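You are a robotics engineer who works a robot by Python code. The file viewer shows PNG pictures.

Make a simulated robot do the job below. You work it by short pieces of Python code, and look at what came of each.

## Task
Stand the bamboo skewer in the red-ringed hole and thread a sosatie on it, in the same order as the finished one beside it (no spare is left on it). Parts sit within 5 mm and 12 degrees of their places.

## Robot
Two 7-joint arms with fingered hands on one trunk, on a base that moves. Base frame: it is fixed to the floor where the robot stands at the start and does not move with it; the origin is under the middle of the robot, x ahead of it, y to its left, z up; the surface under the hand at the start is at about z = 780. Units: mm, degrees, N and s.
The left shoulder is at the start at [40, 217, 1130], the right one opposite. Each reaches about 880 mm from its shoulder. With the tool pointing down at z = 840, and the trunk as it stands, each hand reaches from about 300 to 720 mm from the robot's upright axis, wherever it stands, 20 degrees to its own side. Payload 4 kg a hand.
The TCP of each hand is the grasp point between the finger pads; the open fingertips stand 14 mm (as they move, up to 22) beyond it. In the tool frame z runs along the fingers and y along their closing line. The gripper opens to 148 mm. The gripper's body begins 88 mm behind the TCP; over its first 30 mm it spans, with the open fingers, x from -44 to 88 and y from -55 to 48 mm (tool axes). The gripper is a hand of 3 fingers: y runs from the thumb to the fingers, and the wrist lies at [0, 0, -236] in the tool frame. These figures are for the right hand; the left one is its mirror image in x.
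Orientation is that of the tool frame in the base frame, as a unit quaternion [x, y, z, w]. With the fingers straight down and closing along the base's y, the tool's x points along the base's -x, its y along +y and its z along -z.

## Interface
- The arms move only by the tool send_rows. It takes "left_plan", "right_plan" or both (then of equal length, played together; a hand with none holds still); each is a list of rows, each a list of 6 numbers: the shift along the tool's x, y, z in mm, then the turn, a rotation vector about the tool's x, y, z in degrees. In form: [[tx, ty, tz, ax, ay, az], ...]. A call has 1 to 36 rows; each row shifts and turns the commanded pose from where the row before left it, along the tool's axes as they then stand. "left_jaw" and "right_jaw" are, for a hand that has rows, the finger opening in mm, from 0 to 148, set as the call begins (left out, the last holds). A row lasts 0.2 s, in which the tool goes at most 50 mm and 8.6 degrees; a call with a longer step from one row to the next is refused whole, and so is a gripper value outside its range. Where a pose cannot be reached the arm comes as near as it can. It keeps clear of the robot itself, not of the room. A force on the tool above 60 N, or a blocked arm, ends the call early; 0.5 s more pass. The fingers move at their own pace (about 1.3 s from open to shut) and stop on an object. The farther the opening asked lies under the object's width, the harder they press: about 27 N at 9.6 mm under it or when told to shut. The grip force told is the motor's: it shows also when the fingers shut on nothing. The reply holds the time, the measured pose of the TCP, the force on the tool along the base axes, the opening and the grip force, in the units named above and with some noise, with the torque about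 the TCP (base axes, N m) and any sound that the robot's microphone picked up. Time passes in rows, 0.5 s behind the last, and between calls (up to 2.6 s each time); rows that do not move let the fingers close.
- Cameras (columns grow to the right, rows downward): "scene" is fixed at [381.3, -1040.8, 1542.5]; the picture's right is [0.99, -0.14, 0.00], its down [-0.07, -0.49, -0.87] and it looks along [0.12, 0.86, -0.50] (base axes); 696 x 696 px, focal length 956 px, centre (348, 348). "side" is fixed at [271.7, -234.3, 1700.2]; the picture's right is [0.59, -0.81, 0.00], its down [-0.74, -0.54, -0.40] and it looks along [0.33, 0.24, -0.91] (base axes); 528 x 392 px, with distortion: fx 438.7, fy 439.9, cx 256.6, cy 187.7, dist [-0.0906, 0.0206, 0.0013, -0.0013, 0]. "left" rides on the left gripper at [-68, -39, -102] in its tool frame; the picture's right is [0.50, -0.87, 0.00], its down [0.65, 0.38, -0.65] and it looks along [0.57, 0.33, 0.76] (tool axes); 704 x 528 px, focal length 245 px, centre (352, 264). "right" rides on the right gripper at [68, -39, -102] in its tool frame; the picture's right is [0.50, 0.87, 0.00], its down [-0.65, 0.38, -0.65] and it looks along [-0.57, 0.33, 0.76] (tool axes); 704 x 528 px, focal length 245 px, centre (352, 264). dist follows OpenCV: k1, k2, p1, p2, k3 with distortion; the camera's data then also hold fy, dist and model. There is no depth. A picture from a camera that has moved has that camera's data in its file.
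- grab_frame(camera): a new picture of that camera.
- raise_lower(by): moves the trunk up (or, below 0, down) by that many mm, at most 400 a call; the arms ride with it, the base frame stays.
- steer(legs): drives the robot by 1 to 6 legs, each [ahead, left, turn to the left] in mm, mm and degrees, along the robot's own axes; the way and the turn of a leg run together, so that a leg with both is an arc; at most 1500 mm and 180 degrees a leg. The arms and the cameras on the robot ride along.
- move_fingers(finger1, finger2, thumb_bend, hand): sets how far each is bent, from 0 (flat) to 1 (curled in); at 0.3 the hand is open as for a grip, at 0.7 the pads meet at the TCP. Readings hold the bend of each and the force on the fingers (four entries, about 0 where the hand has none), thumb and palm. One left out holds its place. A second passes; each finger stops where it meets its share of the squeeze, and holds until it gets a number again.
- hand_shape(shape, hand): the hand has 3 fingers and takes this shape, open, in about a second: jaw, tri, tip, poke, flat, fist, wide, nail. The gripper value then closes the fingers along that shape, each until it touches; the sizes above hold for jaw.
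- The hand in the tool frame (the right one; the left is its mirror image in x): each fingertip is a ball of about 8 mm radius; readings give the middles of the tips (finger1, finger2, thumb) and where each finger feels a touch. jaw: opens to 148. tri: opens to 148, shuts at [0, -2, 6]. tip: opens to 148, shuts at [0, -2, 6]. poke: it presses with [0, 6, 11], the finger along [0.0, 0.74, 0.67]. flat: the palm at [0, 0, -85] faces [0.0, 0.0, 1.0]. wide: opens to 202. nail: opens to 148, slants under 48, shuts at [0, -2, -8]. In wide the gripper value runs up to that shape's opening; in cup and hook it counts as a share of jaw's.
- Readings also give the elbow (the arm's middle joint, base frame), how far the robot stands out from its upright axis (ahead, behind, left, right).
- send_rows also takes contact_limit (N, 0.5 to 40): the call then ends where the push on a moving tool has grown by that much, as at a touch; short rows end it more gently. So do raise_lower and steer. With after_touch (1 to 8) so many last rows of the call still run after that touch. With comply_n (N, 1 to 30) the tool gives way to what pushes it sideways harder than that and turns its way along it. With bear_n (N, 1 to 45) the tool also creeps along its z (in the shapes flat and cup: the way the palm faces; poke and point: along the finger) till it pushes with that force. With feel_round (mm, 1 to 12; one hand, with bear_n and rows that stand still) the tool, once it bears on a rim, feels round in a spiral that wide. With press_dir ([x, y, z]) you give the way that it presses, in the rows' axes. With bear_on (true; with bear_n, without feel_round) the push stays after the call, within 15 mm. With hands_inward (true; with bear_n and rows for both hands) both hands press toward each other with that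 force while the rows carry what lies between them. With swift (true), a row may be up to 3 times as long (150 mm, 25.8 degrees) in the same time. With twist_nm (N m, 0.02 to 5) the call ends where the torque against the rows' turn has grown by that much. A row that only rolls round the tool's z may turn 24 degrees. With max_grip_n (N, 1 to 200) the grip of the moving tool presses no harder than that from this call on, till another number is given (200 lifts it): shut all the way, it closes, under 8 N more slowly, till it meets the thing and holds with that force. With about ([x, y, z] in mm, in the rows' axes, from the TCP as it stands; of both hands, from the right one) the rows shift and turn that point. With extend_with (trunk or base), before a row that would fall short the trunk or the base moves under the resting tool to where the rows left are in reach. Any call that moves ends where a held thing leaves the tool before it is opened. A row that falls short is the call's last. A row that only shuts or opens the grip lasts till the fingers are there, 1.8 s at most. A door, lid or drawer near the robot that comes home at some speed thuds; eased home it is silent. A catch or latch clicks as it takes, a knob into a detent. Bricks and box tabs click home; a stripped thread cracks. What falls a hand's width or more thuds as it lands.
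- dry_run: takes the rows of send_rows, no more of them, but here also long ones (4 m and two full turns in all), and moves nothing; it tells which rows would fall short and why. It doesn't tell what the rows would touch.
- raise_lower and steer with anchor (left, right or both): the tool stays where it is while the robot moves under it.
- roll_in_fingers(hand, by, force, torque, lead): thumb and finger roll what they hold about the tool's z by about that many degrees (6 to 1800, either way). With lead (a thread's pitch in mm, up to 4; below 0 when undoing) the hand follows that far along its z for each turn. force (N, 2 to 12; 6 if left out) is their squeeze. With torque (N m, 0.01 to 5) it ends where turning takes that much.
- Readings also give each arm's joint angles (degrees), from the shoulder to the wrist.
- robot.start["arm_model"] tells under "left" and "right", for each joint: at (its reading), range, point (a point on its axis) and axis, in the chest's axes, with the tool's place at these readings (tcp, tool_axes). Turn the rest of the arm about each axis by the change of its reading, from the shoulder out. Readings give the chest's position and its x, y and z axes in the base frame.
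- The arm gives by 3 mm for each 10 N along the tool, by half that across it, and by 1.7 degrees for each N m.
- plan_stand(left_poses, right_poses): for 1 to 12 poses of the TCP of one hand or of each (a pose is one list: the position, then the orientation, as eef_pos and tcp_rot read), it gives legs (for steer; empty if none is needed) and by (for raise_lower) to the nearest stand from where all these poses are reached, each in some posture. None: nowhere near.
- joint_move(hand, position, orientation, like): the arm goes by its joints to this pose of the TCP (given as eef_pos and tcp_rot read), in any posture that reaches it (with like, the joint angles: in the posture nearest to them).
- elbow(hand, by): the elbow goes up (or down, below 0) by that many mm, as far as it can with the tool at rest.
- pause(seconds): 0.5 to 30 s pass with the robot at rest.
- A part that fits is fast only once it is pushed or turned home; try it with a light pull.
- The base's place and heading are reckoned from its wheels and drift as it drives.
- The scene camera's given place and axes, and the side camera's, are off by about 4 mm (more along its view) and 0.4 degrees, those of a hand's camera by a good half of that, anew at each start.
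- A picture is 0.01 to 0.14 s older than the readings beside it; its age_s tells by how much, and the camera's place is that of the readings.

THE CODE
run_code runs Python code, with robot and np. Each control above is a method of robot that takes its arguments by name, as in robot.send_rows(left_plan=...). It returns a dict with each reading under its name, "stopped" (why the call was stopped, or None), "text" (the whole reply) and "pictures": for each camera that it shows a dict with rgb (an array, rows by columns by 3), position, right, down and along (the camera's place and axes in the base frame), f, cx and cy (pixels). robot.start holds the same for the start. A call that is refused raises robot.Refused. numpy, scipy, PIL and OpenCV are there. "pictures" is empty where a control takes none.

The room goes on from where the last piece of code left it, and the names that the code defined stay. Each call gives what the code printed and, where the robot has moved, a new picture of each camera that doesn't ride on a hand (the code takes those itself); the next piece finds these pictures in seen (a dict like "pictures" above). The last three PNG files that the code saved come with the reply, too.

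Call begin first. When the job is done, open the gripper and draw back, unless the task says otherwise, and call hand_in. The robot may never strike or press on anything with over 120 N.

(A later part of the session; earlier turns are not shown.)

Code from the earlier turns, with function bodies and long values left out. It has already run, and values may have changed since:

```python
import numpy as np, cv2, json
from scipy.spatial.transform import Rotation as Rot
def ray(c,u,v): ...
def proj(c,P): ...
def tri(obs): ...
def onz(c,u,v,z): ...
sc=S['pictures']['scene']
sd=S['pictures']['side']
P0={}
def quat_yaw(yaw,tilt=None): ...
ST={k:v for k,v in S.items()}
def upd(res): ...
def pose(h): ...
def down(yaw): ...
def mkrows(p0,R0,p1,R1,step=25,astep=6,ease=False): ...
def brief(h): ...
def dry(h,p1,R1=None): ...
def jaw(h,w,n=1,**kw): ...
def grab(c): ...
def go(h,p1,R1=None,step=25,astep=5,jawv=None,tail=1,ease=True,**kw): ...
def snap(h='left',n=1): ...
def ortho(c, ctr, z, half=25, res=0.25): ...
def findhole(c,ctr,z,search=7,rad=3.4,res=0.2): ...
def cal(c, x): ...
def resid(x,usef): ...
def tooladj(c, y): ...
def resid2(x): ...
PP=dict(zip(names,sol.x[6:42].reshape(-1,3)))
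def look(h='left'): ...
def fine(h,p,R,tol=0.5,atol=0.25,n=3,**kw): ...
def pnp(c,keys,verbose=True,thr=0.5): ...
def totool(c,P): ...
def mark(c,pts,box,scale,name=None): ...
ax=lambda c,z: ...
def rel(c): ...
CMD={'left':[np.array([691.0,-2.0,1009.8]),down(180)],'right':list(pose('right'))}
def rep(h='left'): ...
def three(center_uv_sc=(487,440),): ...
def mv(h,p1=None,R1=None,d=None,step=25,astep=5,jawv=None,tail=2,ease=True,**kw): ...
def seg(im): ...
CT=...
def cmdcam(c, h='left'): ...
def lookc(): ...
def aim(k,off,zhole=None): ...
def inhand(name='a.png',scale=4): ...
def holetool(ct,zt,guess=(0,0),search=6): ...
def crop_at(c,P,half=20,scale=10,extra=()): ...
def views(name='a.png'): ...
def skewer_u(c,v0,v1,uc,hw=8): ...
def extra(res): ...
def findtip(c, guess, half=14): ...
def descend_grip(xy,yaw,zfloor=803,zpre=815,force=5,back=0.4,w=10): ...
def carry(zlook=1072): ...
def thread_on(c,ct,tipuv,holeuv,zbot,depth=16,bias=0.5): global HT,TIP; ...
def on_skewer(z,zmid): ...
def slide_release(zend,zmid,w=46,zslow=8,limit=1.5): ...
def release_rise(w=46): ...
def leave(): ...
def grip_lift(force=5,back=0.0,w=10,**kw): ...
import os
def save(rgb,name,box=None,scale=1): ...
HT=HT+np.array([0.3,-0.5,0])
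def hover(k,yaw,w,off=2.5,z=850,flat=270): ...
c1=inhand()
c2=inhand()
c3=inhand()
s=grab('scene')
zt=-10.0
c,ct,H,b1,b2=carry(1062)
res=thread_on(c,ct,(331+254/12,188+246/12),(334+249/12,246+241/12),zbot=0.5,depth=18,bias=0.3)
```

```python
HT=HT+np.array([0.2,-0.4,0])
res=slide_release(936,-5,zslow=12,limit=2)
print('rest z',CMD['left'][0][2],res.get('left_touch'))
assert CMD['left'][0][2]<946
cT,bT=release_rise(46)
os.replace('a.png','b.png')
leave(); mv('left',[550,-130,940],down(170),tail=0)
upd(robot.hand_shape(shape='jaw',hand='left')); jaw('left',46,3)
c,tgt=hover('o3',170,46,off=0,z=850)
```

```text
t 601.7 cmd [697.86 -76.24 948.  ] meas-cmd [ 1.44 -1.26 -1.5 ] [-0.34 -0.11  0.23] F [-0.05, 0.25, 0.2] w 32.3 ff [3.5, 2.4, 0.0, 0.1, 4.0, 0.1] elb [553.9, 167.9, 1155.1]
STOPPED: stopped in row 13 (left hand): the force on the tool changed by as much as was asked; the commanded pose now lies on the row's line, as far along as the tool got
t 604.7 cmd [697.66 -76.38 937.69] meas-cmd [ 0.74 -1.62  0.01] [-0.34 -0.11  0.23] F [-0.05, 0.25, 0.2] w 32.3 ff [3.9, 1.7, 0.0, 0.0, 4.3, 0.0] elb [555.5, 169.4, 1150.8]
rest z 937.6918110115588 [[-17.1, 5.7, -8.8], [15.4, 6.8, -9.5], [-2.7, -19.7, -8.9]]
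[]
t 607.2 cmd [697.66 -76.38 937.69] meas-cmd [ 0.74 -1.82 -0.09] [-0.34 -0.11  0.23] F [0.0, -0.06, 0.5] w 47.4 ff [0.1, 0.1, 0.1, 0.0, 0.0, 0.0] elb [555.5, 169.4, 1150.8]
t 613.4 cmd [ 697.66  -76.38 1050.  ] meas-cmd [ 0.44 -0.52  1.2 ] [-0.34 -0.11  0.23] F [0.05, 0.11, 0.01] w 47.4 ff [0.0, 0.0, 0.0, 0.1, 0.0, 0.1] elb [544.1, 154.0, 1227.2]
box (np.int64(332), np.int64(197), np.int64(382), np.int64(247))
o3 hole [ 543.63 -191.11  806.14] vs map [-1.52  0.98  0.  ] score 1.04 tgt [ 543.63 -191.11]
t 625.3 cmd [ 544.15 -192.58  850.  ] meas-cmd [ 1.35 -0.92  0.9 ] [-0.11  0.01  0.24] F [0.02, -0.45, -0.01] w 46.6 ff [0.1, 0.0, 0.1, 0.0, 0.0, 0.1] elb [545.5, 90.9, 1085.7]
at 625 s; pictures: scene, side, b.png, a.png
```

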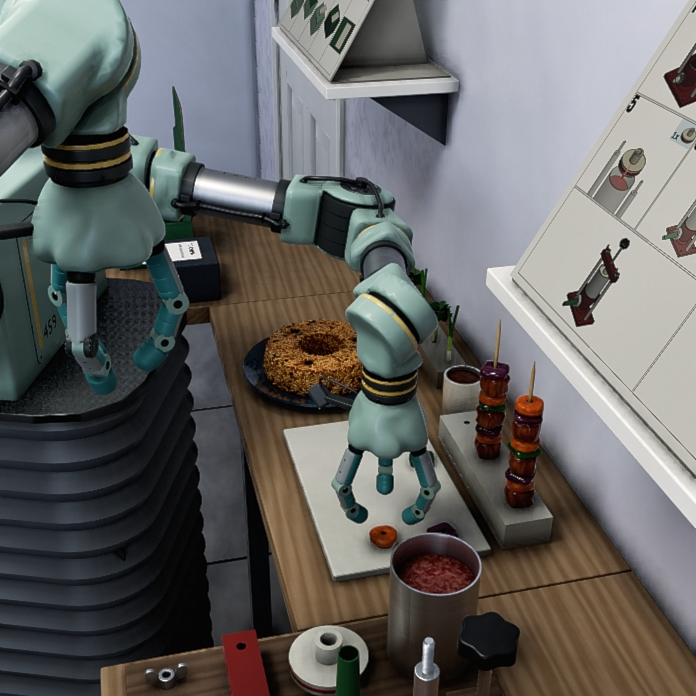

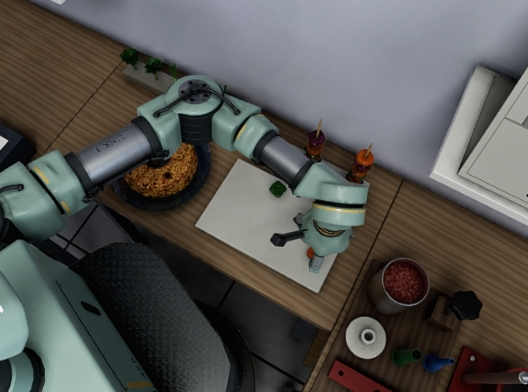

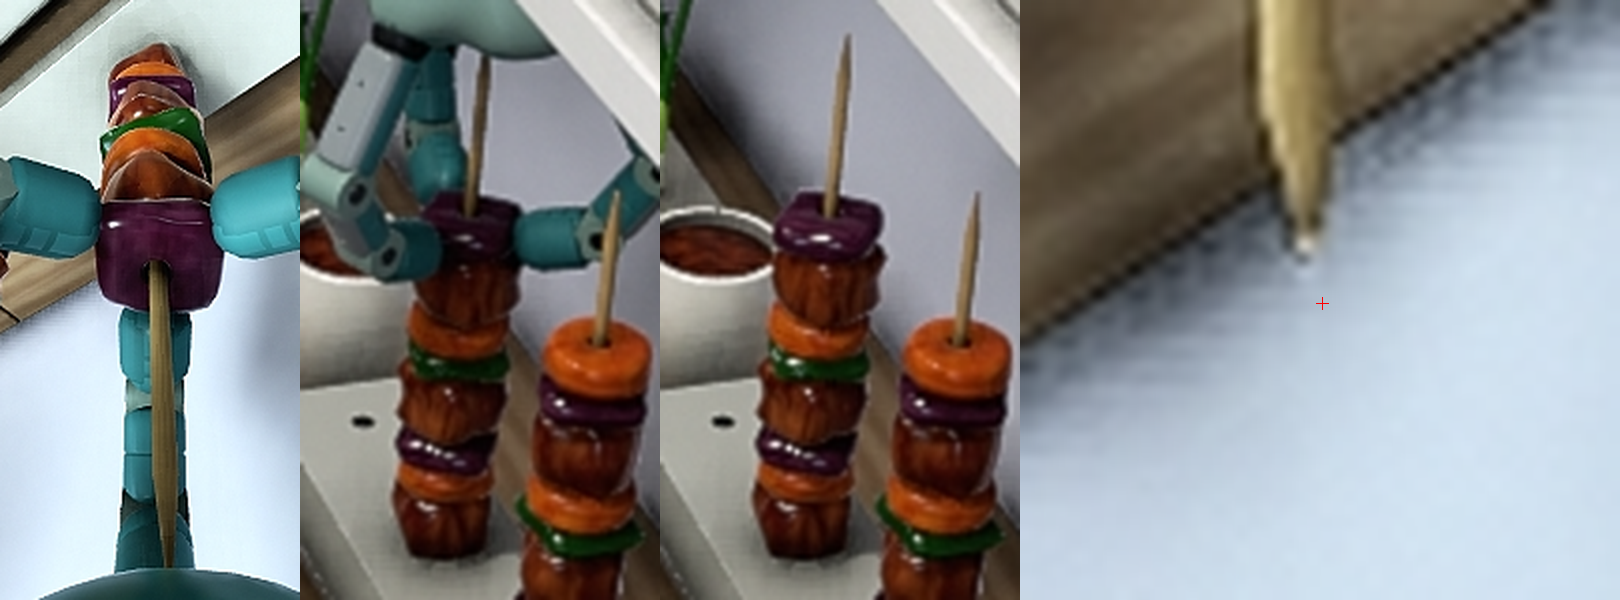

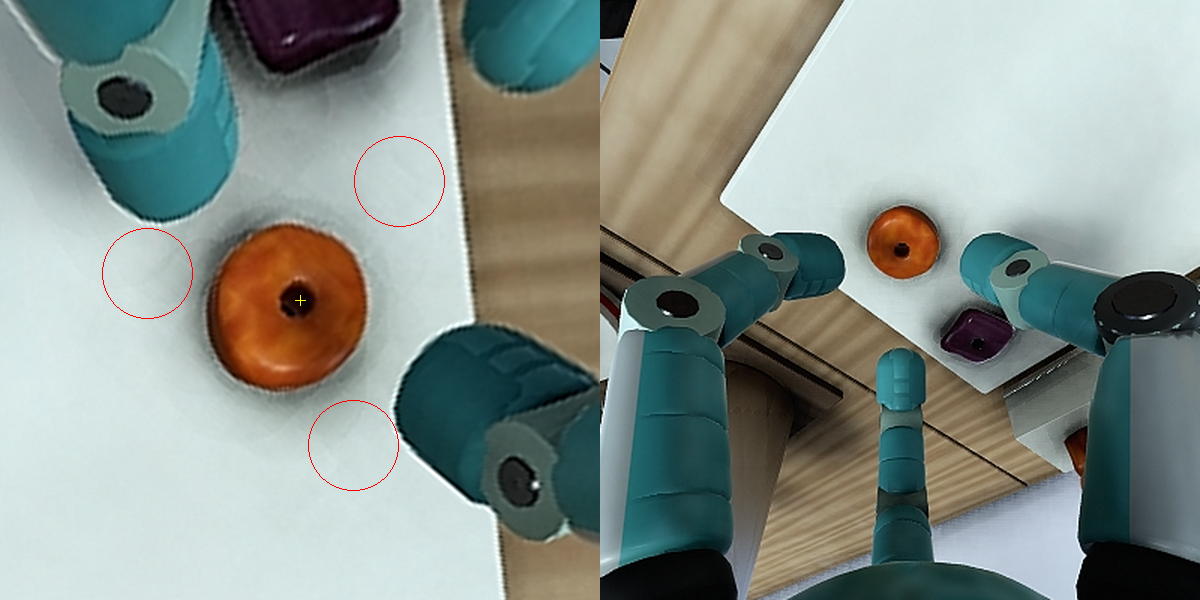

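```python
ZTIP=1015.7
TIP=onz(cT,332+286/12,197+256/12,ZTIP); print('tip',TIP)
res=descend_grip(tgt+[-0.4,0.7],170,zfloor=802)
assert res is not None and res['stopped'] and CMD['left'][0][2]<810
ztouch=CMD['left'][0][2]
zg,c1,c2=grip_lift(back=0.3)
zt=15.3-13.2; print(zg,zt,holetool(c1,zt),holetool(c2,zt))
os.replace('a.png','b.png')
assert min(np.array(ST['left_finger forces'])[[0,1,4]])>2
mv('left',d=[0,25,50],step=10,tail=0)
c,ct,H,b1,b2=carry()
```

```text
tip [ 699.94  -74.51 1015.7 ]
STOPPED: stopped in row 14 (left hand): the force on the tool changed by as much as was asked; the commanded pose now lies on the row's line, as far along as the tool got
t 631.8 cmd [ 543.23 -190.41  807.9 ] meas-cmd [ 0.37 -1.29  0.  ] [-0.23  0.02  0.24] F [-0.22, 0.16, -0.25] w 46.6 ff [0.4, 1.1, 0.1, 0.0, 0.0, 0.0] elb [538.6, 92.6, 1056.3]
[None, [27.3, 13.0, 14.1], None]
t 635.3 cmd [ 543.23 -190.41  808.2 ] meas-cmd [ 1.77 -1.19 -1.1 ] [-0.11  0.01  0.24] F [0.07, -0.31, 0.8] w 30.5 ff [4.5, 4.1, 0.0, 0.0, 3.7, 0.1] elb [536.3, 89.5, 1054.3]
[[-20.3, 10.7, 6.0], [19.2, 10.9, 6.3], [0.5, -22.4, 4.9]] [[-14.7, 6.8, 6.1], [14.0, 9.1, 5.4], [-1.2, -16.0, 4.3]]
t 637.5 cmd [ 543.23 -190.41  816.2 ] meas-cmd [ 1.27  0.51 -0.4 ] [-0.11  0.01  0.24] F [-0.24, -0.1, -0.16] w 30.5 ff [4.5, 4.0, 0.0, 0.0, 3.7, 0.1] elb [541.9, 89.6, 1056.5]
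808.1999999999999 2.1000000000000014 (array([-0.9, -0.7,  2.1]), np.float64(1.1175784110439042)) (array([-0.9, -0.7,  2.1]), np.float64(1.1172224671597801))
t 647.6 cmd [ 699.94  -74.51 1072.  ] meas-cmd [-0.34 -1.19 -1.1 ] [-0.11 -0.23 -0.11] F [0.37, -0.57, -0.13] w 30.1 ff [4.1, 3.2, 0.0, 0.0, 3.7, 0.0] elb [535.6, 151.0, 1246.2]
box tip (np.int64(331), np.int64(181), np.int64(371), np.int64(221)) box hole (np.int64(331), np.int64(226), np.int64(371), np.int64(266)) H [-1.3 -0.3  2.1]
at 648 s; pictures: scene, side, b.png, a.png
```

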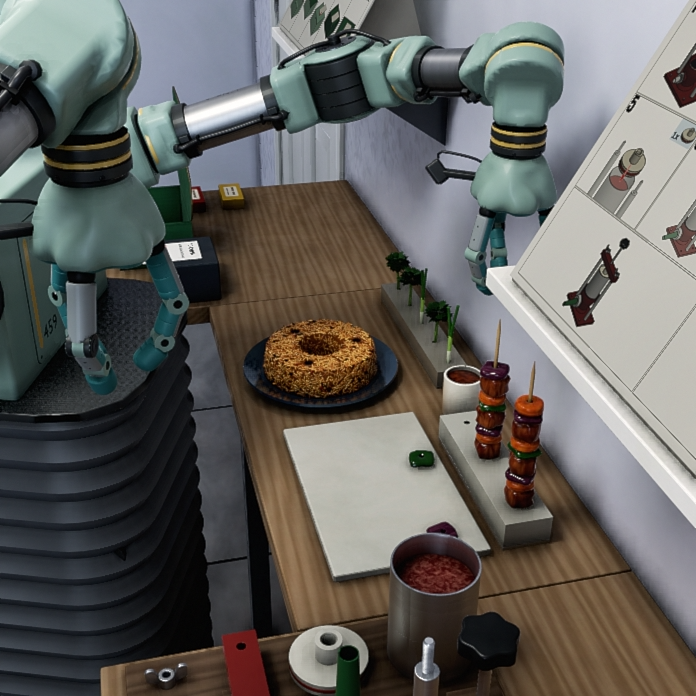

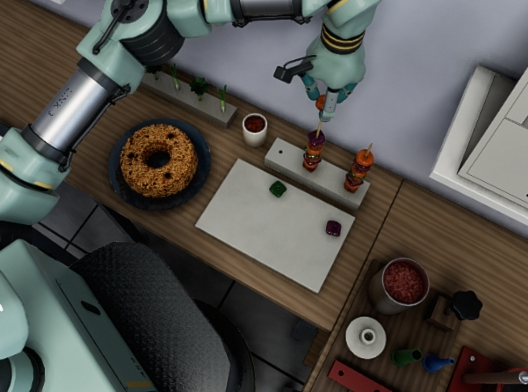

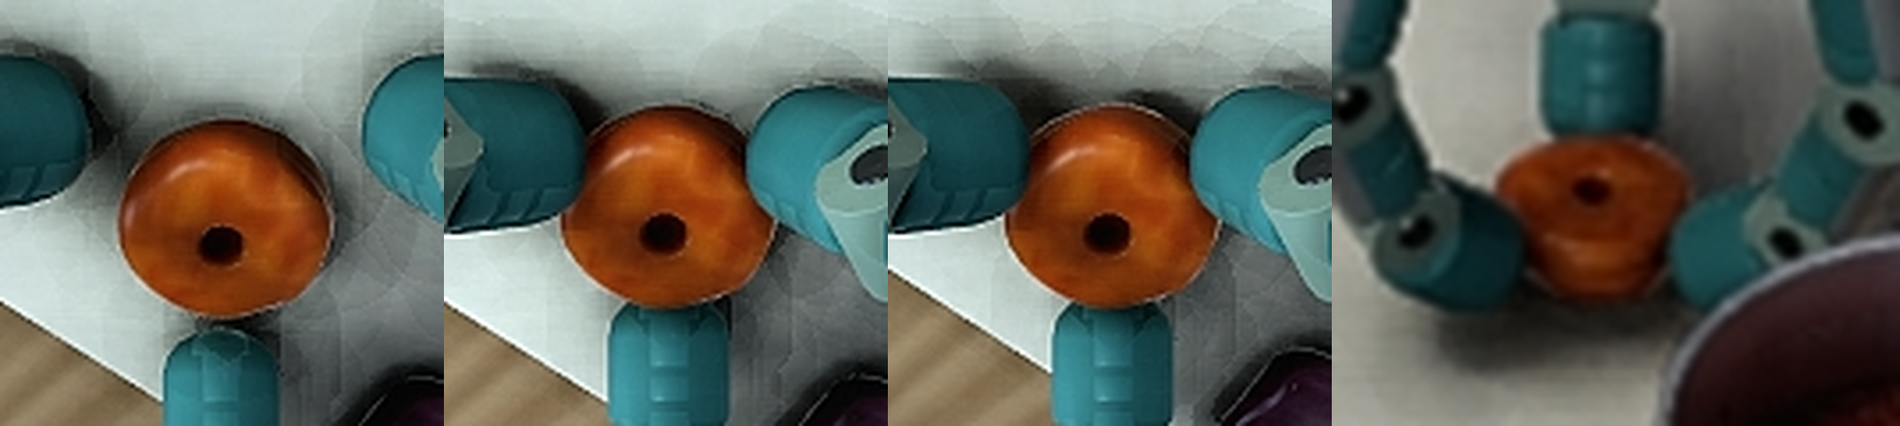

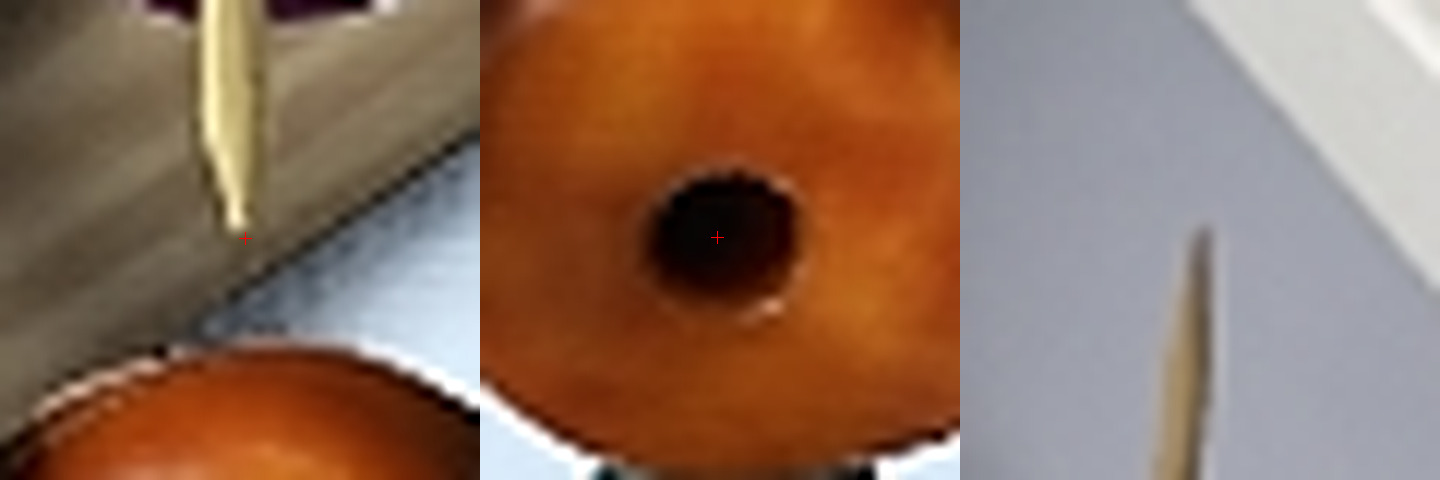

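```python
ZTIP=1016.5
res=thread_on(c,ct,(331+237/12,181+231/12),(331+244/12,226+241/12),zbot=15.3,depth=20)
```

```text
tip [ 698.96  -74.5  1016.5 ] hole [-0.57 -0.21  2.1 ] tg [699.52 -74.71]
t 650.4 cmd [ 699.52  -74.71 1036.8 ] meas-cmd [ 1.68 -0.39 -1.3 ] [-0.11 -0.23 -0.11] F [0.38, -0.04, -0.21] w 30.6 ff [4.5, 3.7, 0.0, 0.0, 3.7, 0.1] elb [548.5, 158.8, 1224.0]
t 655.7 cmd [ 699.52  -74.71 1011.8 ] meas-cmd [ 0.88 -0.19 -1.  ] [-0.11 -0.23  0.  ] F [0.03, 0.05, 0.1] w 30.6 ff [4.5, 3.6, 0.0, 0.0, 3.8, 0.0] elb [549.7, 166.9, 1206.9]
at 656 s; pictures: scene, side, a.png
```

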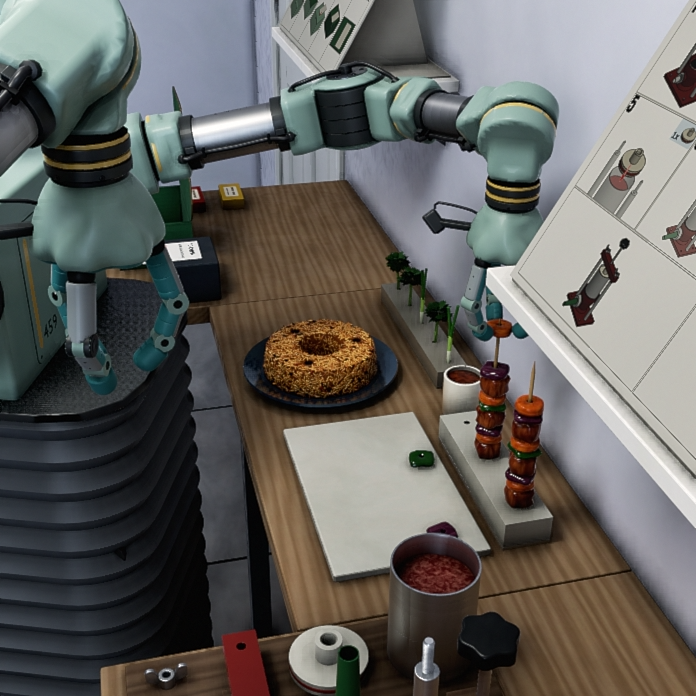

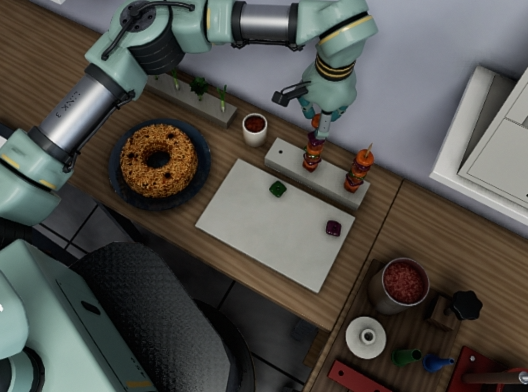

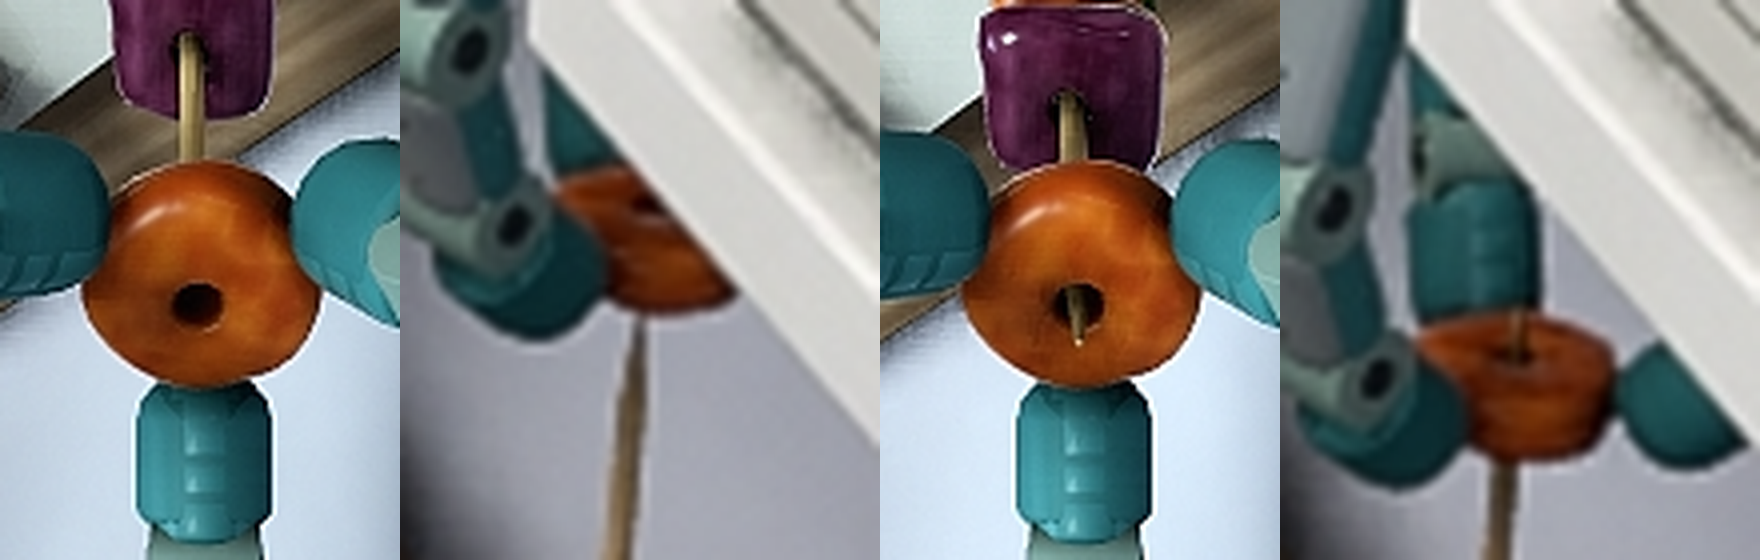

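```python
xy=np.array([698.2,-76.9])-CMD['left'][1].apply(HT)[:2]
res=mv('left',[xy[0],xy[1],972],step=4,contact_limit=2); rep()
res=mv('left',[xy[0],xy[1],955],step=0.8,ease=False,contact_limit=2); rep(); print(res.get('left_touch'))
assert 955<CMD['left'][0][2]<968
cT,bT=release_rise(48)
```

```text
t 659.8 cmd [698.77 -77.11 972.  ] meas-cmd [ 0.03 -0.89  0.  ] [-0.23 -0.11  0.  ] F [-0.24, 0.56, -0.21] w 30.6 ff [4.7, 3.9, 0.1, 0.0, 4.1, 0.1] elb [553.6, 165.3, 1178.5]
STOPPED: stopped in row 12 (left hand): the force on the tool changed by as much as was asked; the commanded pose now lies on the row's line, as far along as the tool got
t 662.7 cmd [698.77 -77.11 965.3 ] meas-cmd [0.73 0.51 0.  ] [-0.11 -0.11  0.  ] F [-0.24, 0.56, -0.21] w 30.9 ff [5.1, 4.0, 0.0, 0.1, 4.5, 0.0] elb [556.7, 168.2, 1177.9]
[[-15.0, 7.0, 5.9], [15.0, 8.8, 6.2], [-1.0, -16.2, 4.9]]
[]
t 665.3 cmd [698.77 -77.11 965.3 ] meas-cmd [ 0.63  0.51 -0.3 ] [-0.11 -0.23  0.  ] F [0.03, 0.1, 0.35] w 48.7 ff [0.0, 0.1, 0.1, 0.1, 0.1, 0.0] elb [556.7, 168.2, 1177.9]
t 670.2 cmd [ 698.77  -77.11 1050.  ] meas-cmd [ 1.93  1.21 -0.2 ] [ 0.11 -0.23  0.  ] F [-0.24, 0.16, 0.0] w 48.7 ff [0.0, 0.1, 0.0, 0.0, 0.0, 0.1] elb [542.9, 156.3, 1236.4]
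box (np.int64(330), np.int64(191), np.int64(380), np.int64(241))
at 671 s; pictures: scene, side, a.png
```

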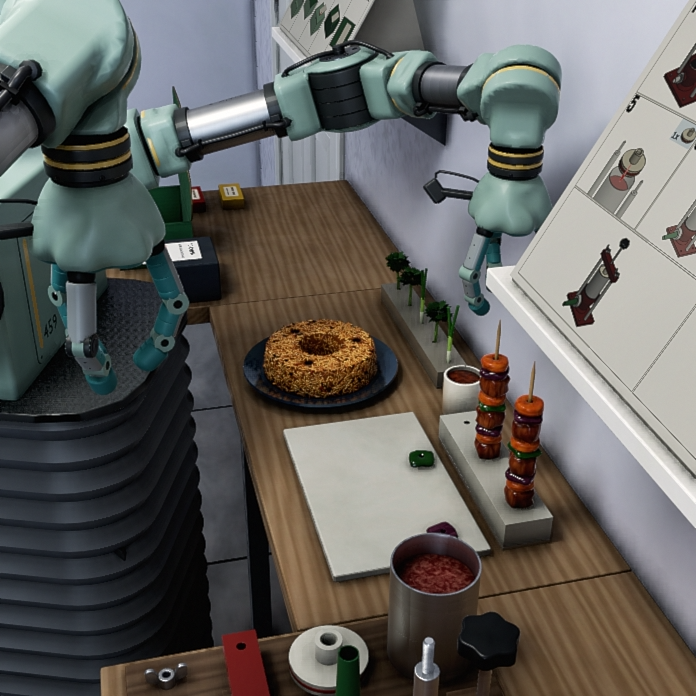

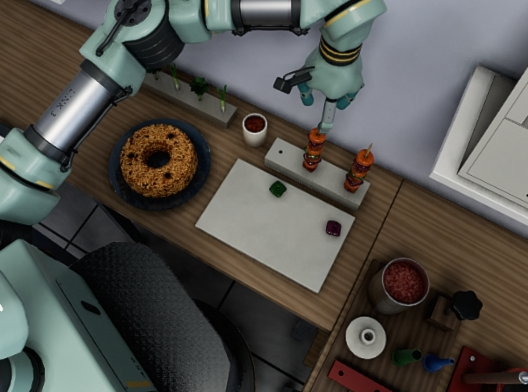

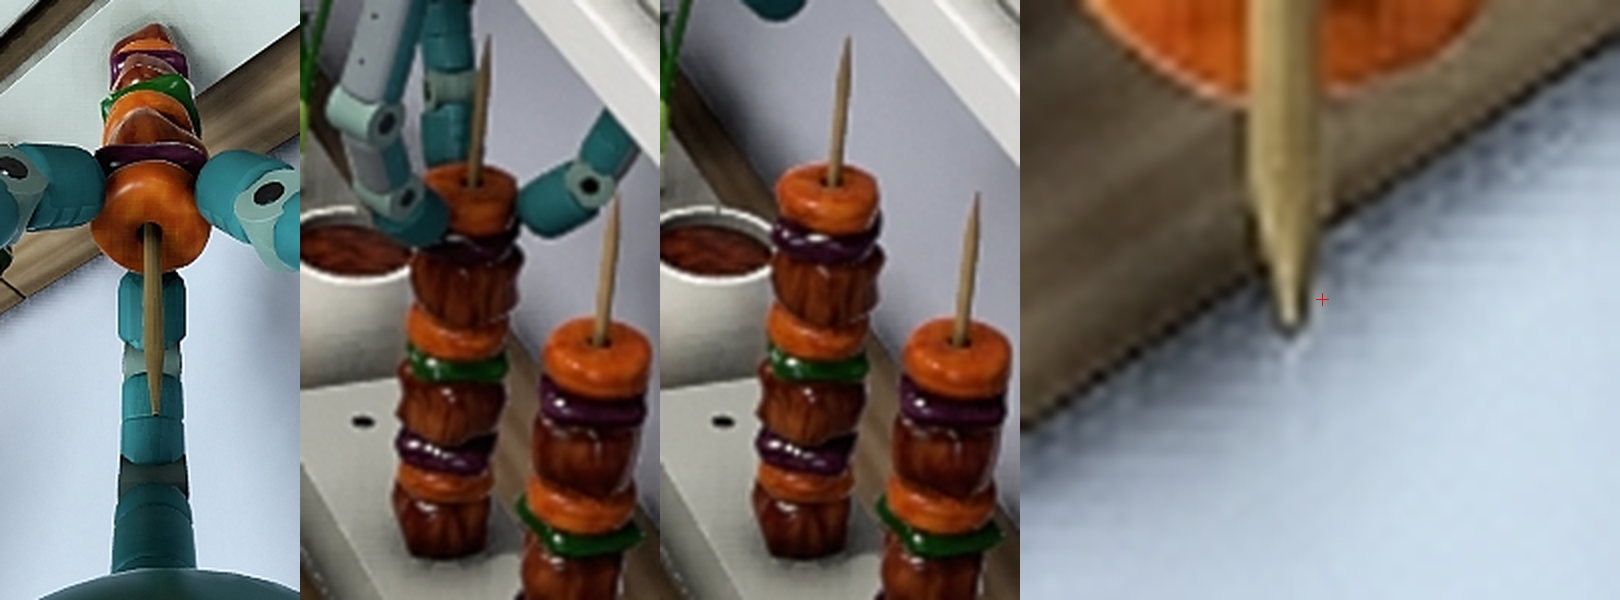

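```python
leave(); mv('left',[540,-125,1000],down(195),tail=0)
Rv=Rot.from_rotvec(np.radians(25)*np.array([-np.sin(np.radians(15)),-np.cos(np.radians(15)),0]))*down(195)
print(Rv.apply([0,0,1]),Rv.apply(CT['along']))
print(robot.dry_run(left_plan=mkrows(*CMD['left'],[555,-125,960],Rv,45,8))['text'])
mv('left',[555,-125,960],Rv,jawv=148); rep()
cF=lookc(); sF=grab('scene'); tF=grab('side')
save(np.rot90(cF['rgb'][60:440,200:520],2),'a.png',None,3.5)
save(np.hstack([mark(sF,[],(460,310,560,520),5),mark(tF,[],(285,110,390,205),1050/95)]),'b.png')
```

```text
[ 0.41 -0.11 -0.91] [ 0.88 -0.23 -0.41]
every row is in reach
left fingertips at the last pose, as now bent (base frame): [[537.0, -149.0, 948.0], [585.0, -134.0, 967.0], [550.0, -96.0, 948.0]]
t 676.6 cmd [ 555. -125.  960.] meas-cmd [ 0.2 -0.4  0. ] [-0.05  0.11  0.05] F [0.46, 0.32, -0.25] w 147.7 ff [0.0, 0.1, 0.1, 0.1, 0.0, 0.1] elb [556.5, 162.6, 1139.7]
at 677 s; pictures: scene, side, a.png, b.png
```

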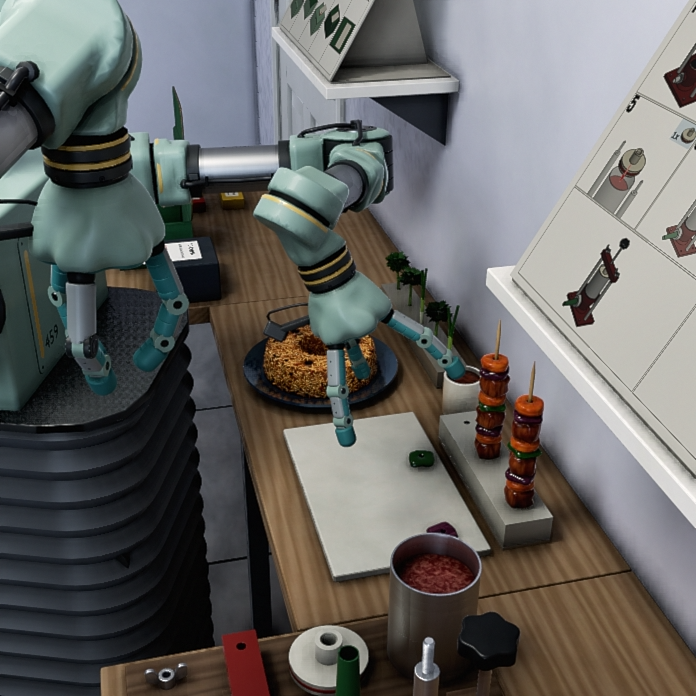

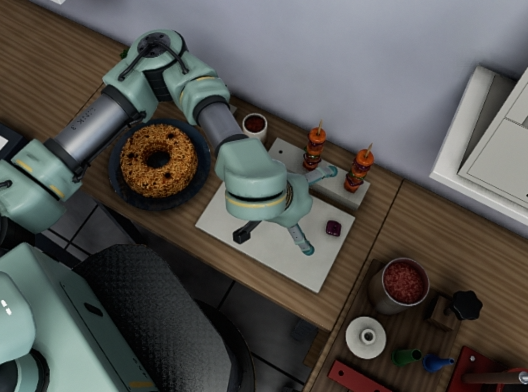

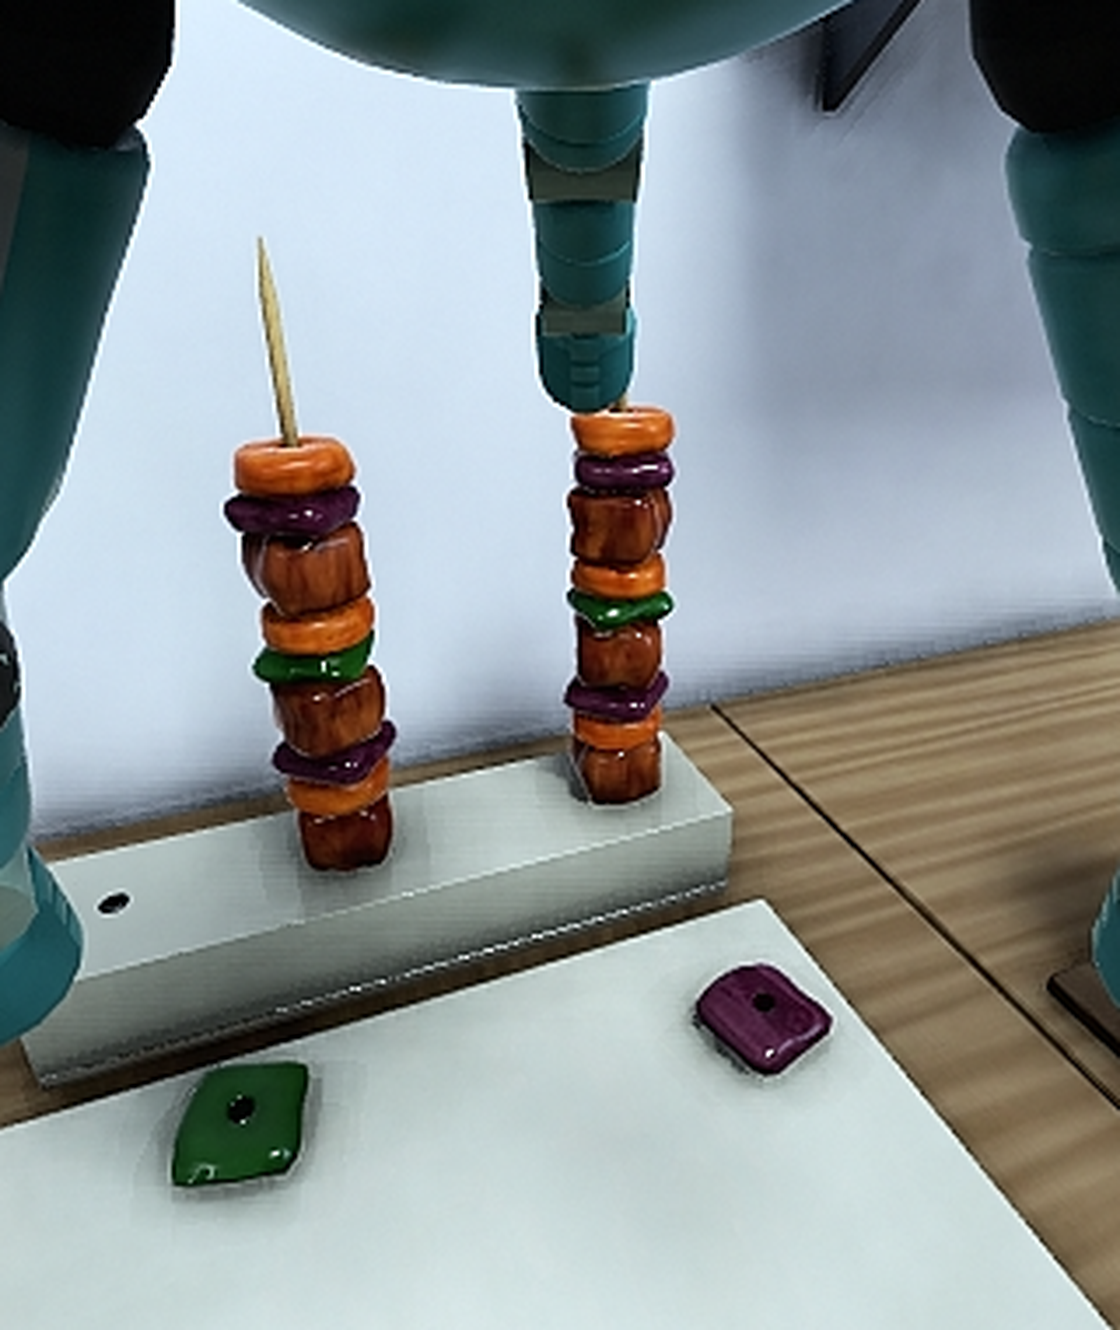

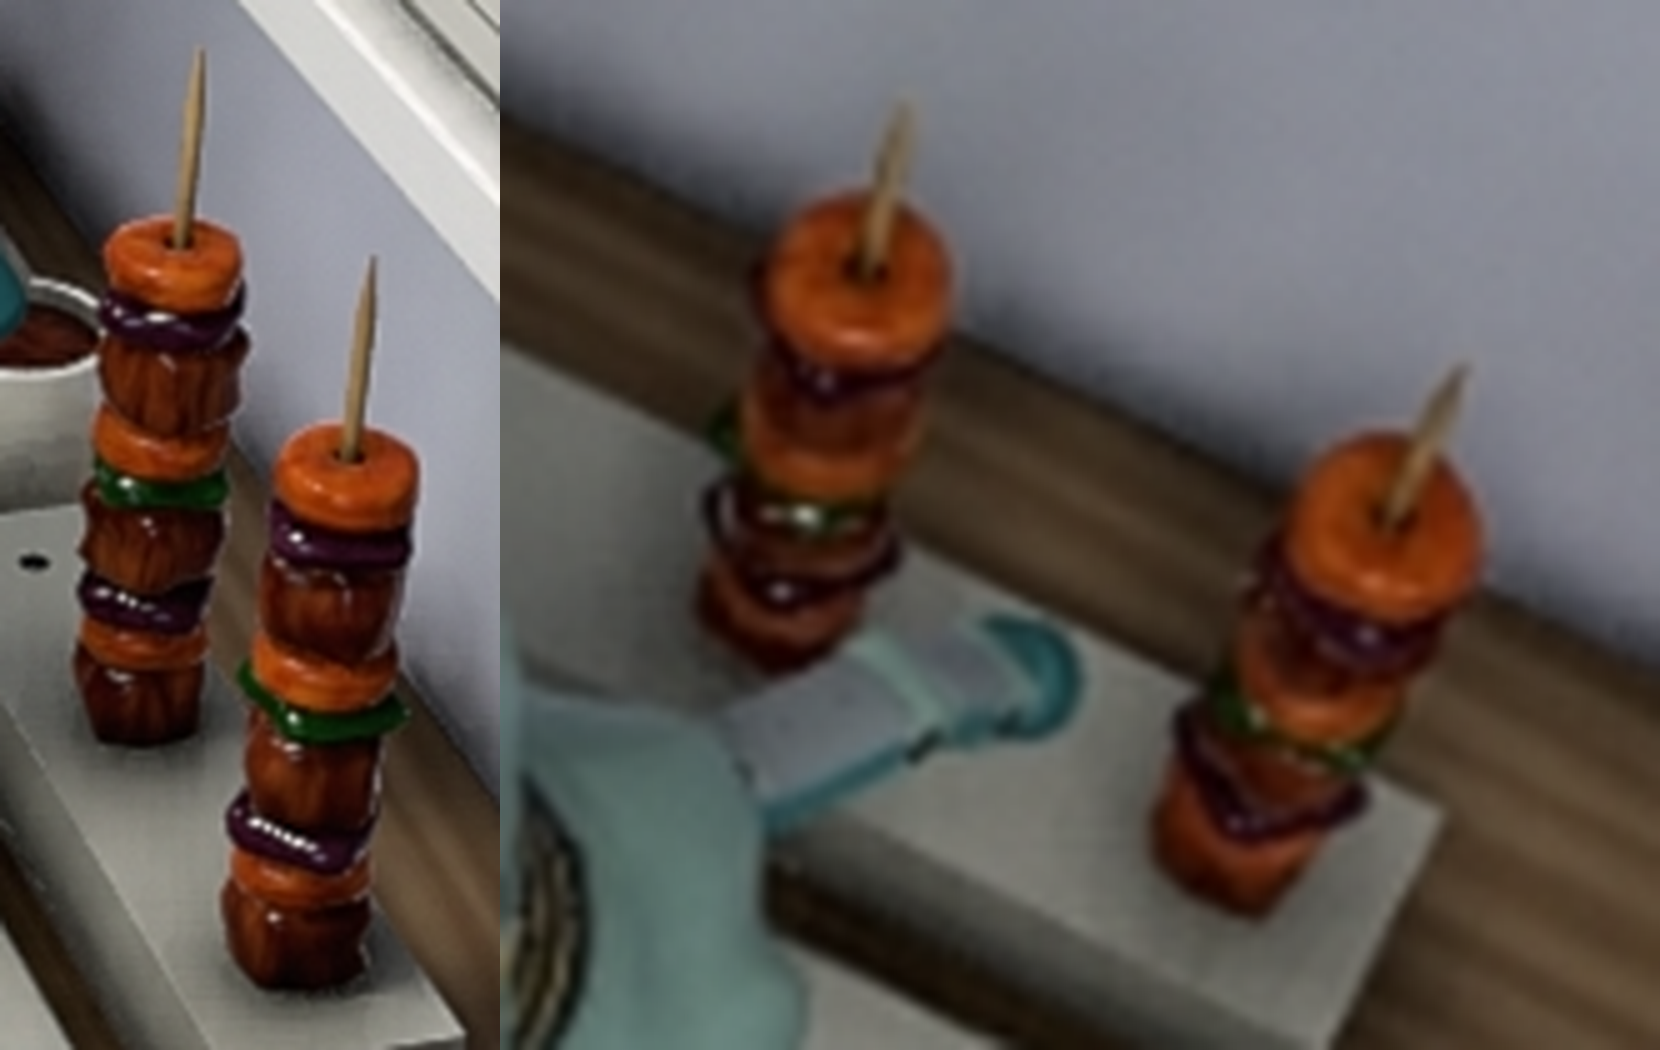

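```python
k=1050/95
def T2(a,b): return tri([(sc,460+a[0]/5,310+a[1]/5),(sd,285+(b[0]-500)/k,110+b[1]/k)])[0]
nt=T2((203,46),(905,100)); nh=T2((180,243),(866,268)); mt=T2((374,256),(1468,365)); mh=T2((348,457),(1393,520))
print('new tip',nt,'top hole',nh,'| model tip',mt,'top hole',mh)
print('top piece vs red hole',nh-P0['red'],'lean deg',np.degrees(np.arctan2(np.hypot(*(nt-P0['red'])[:2]),(nt-P0['red'])[2])),'free tip new/model',nt[2]-nh[2],mt[2]-mh[2])
print('tip by hand camera vs red hole',onz(cT,330+271/12,191+330/12,1016)-PP['red'])
mv('left',[500,-90,1020],down(150),step=20,jawv=100); mv('left',[470,-40,1060],down(120),step=20,jawv=148); rep()
upd(robot.pause(seconds=8))
s2=grab('scene'); t2=grab('side')
save(np.hstack([sc['rgb'][230:620,230:600],s2['rgb'][230:620,230:600]]),'a.png',None,2.5)
save(np.hstack([mark(sF,[],(460,310,560,520),4),mark(s2,[],(460,310,560,520),4)]),'b.png')
```

```text
new tip [ 702.54  -71.15 1006.43] top hole [701.44 -71.8  952.69] | model tip [ 712.34 -174.21 1008.37] top hole [ 711.44 -174.24  955.69]
top piece vs red hole [ -0.11  -0.07 143.46] lean deg 0.33142105670140554 free tip new/model 53.73899553496824 52.67730826335185
tip by hand camera vs red hole [  1.29   0.73 194.49]
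t 683.7 cmd [ 470.  -40. 1060.] meas-cmd [ 0.6 -0.7 -0.8] [-0.21 -0.14 -0.1 ] F [-0.31, 0.45, 0.25] w 147.4 ff [0.0, 0.1, 0.0, 0.0, 0.0, 0.0] elb [536.6, 223.7, 1230.5]
at 692 s; pictures: scene, side, a.png, b.png
```

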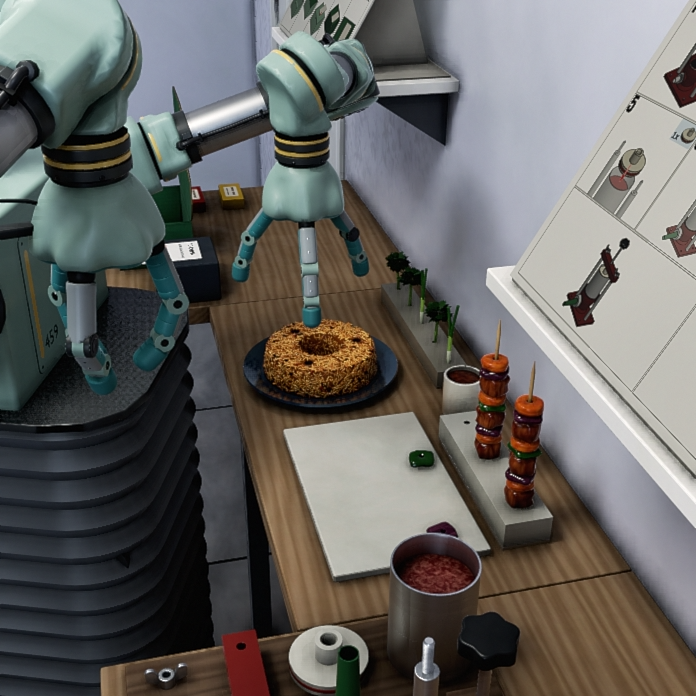

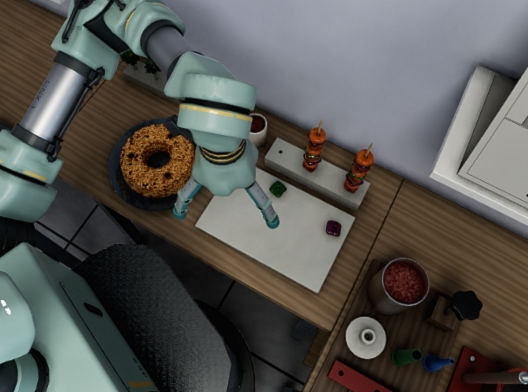

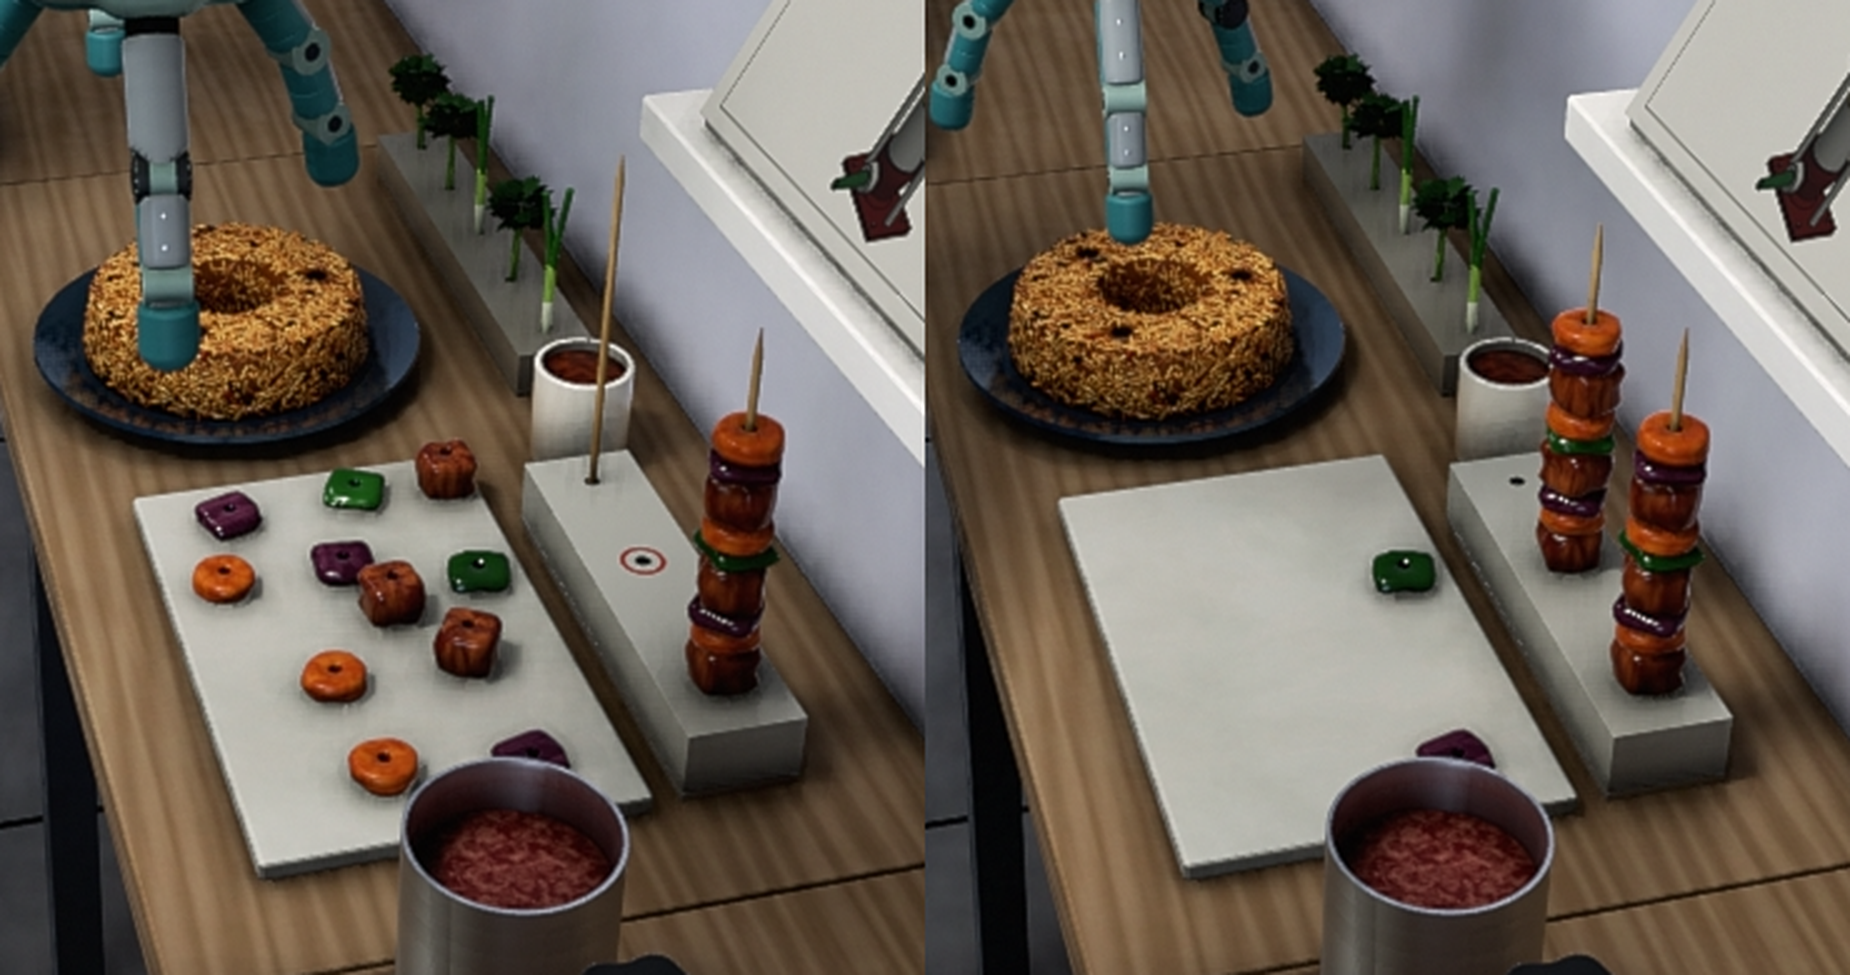

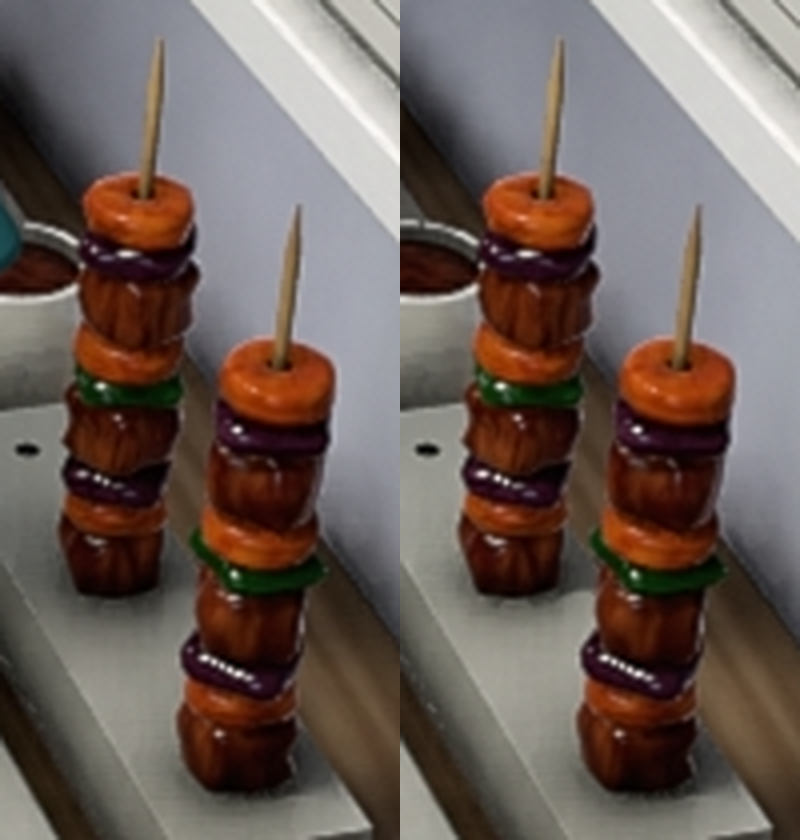

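```python
res=jaw('right',148,5); print(res['right_gripper_width'],res['left_gripper_width'],res['right_force'],res['left_force'])
```

```text
146.4 147.4 [-0.6, 0.2, 0.5] [-0.1, -1.1, -0.6]
at 694 s; pictures: scene, side
```

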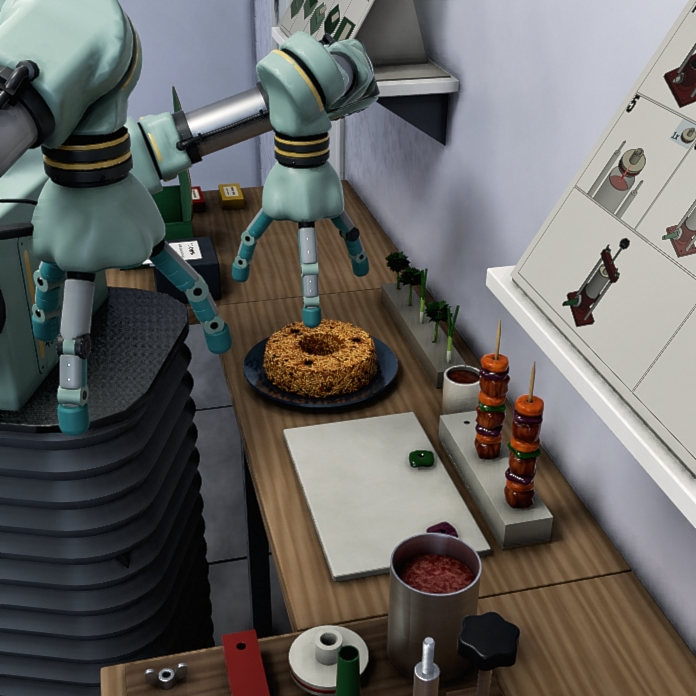

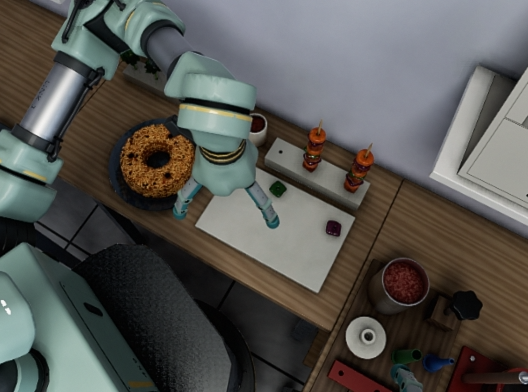

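Request:
hand_in()

```text
Handed in.
```

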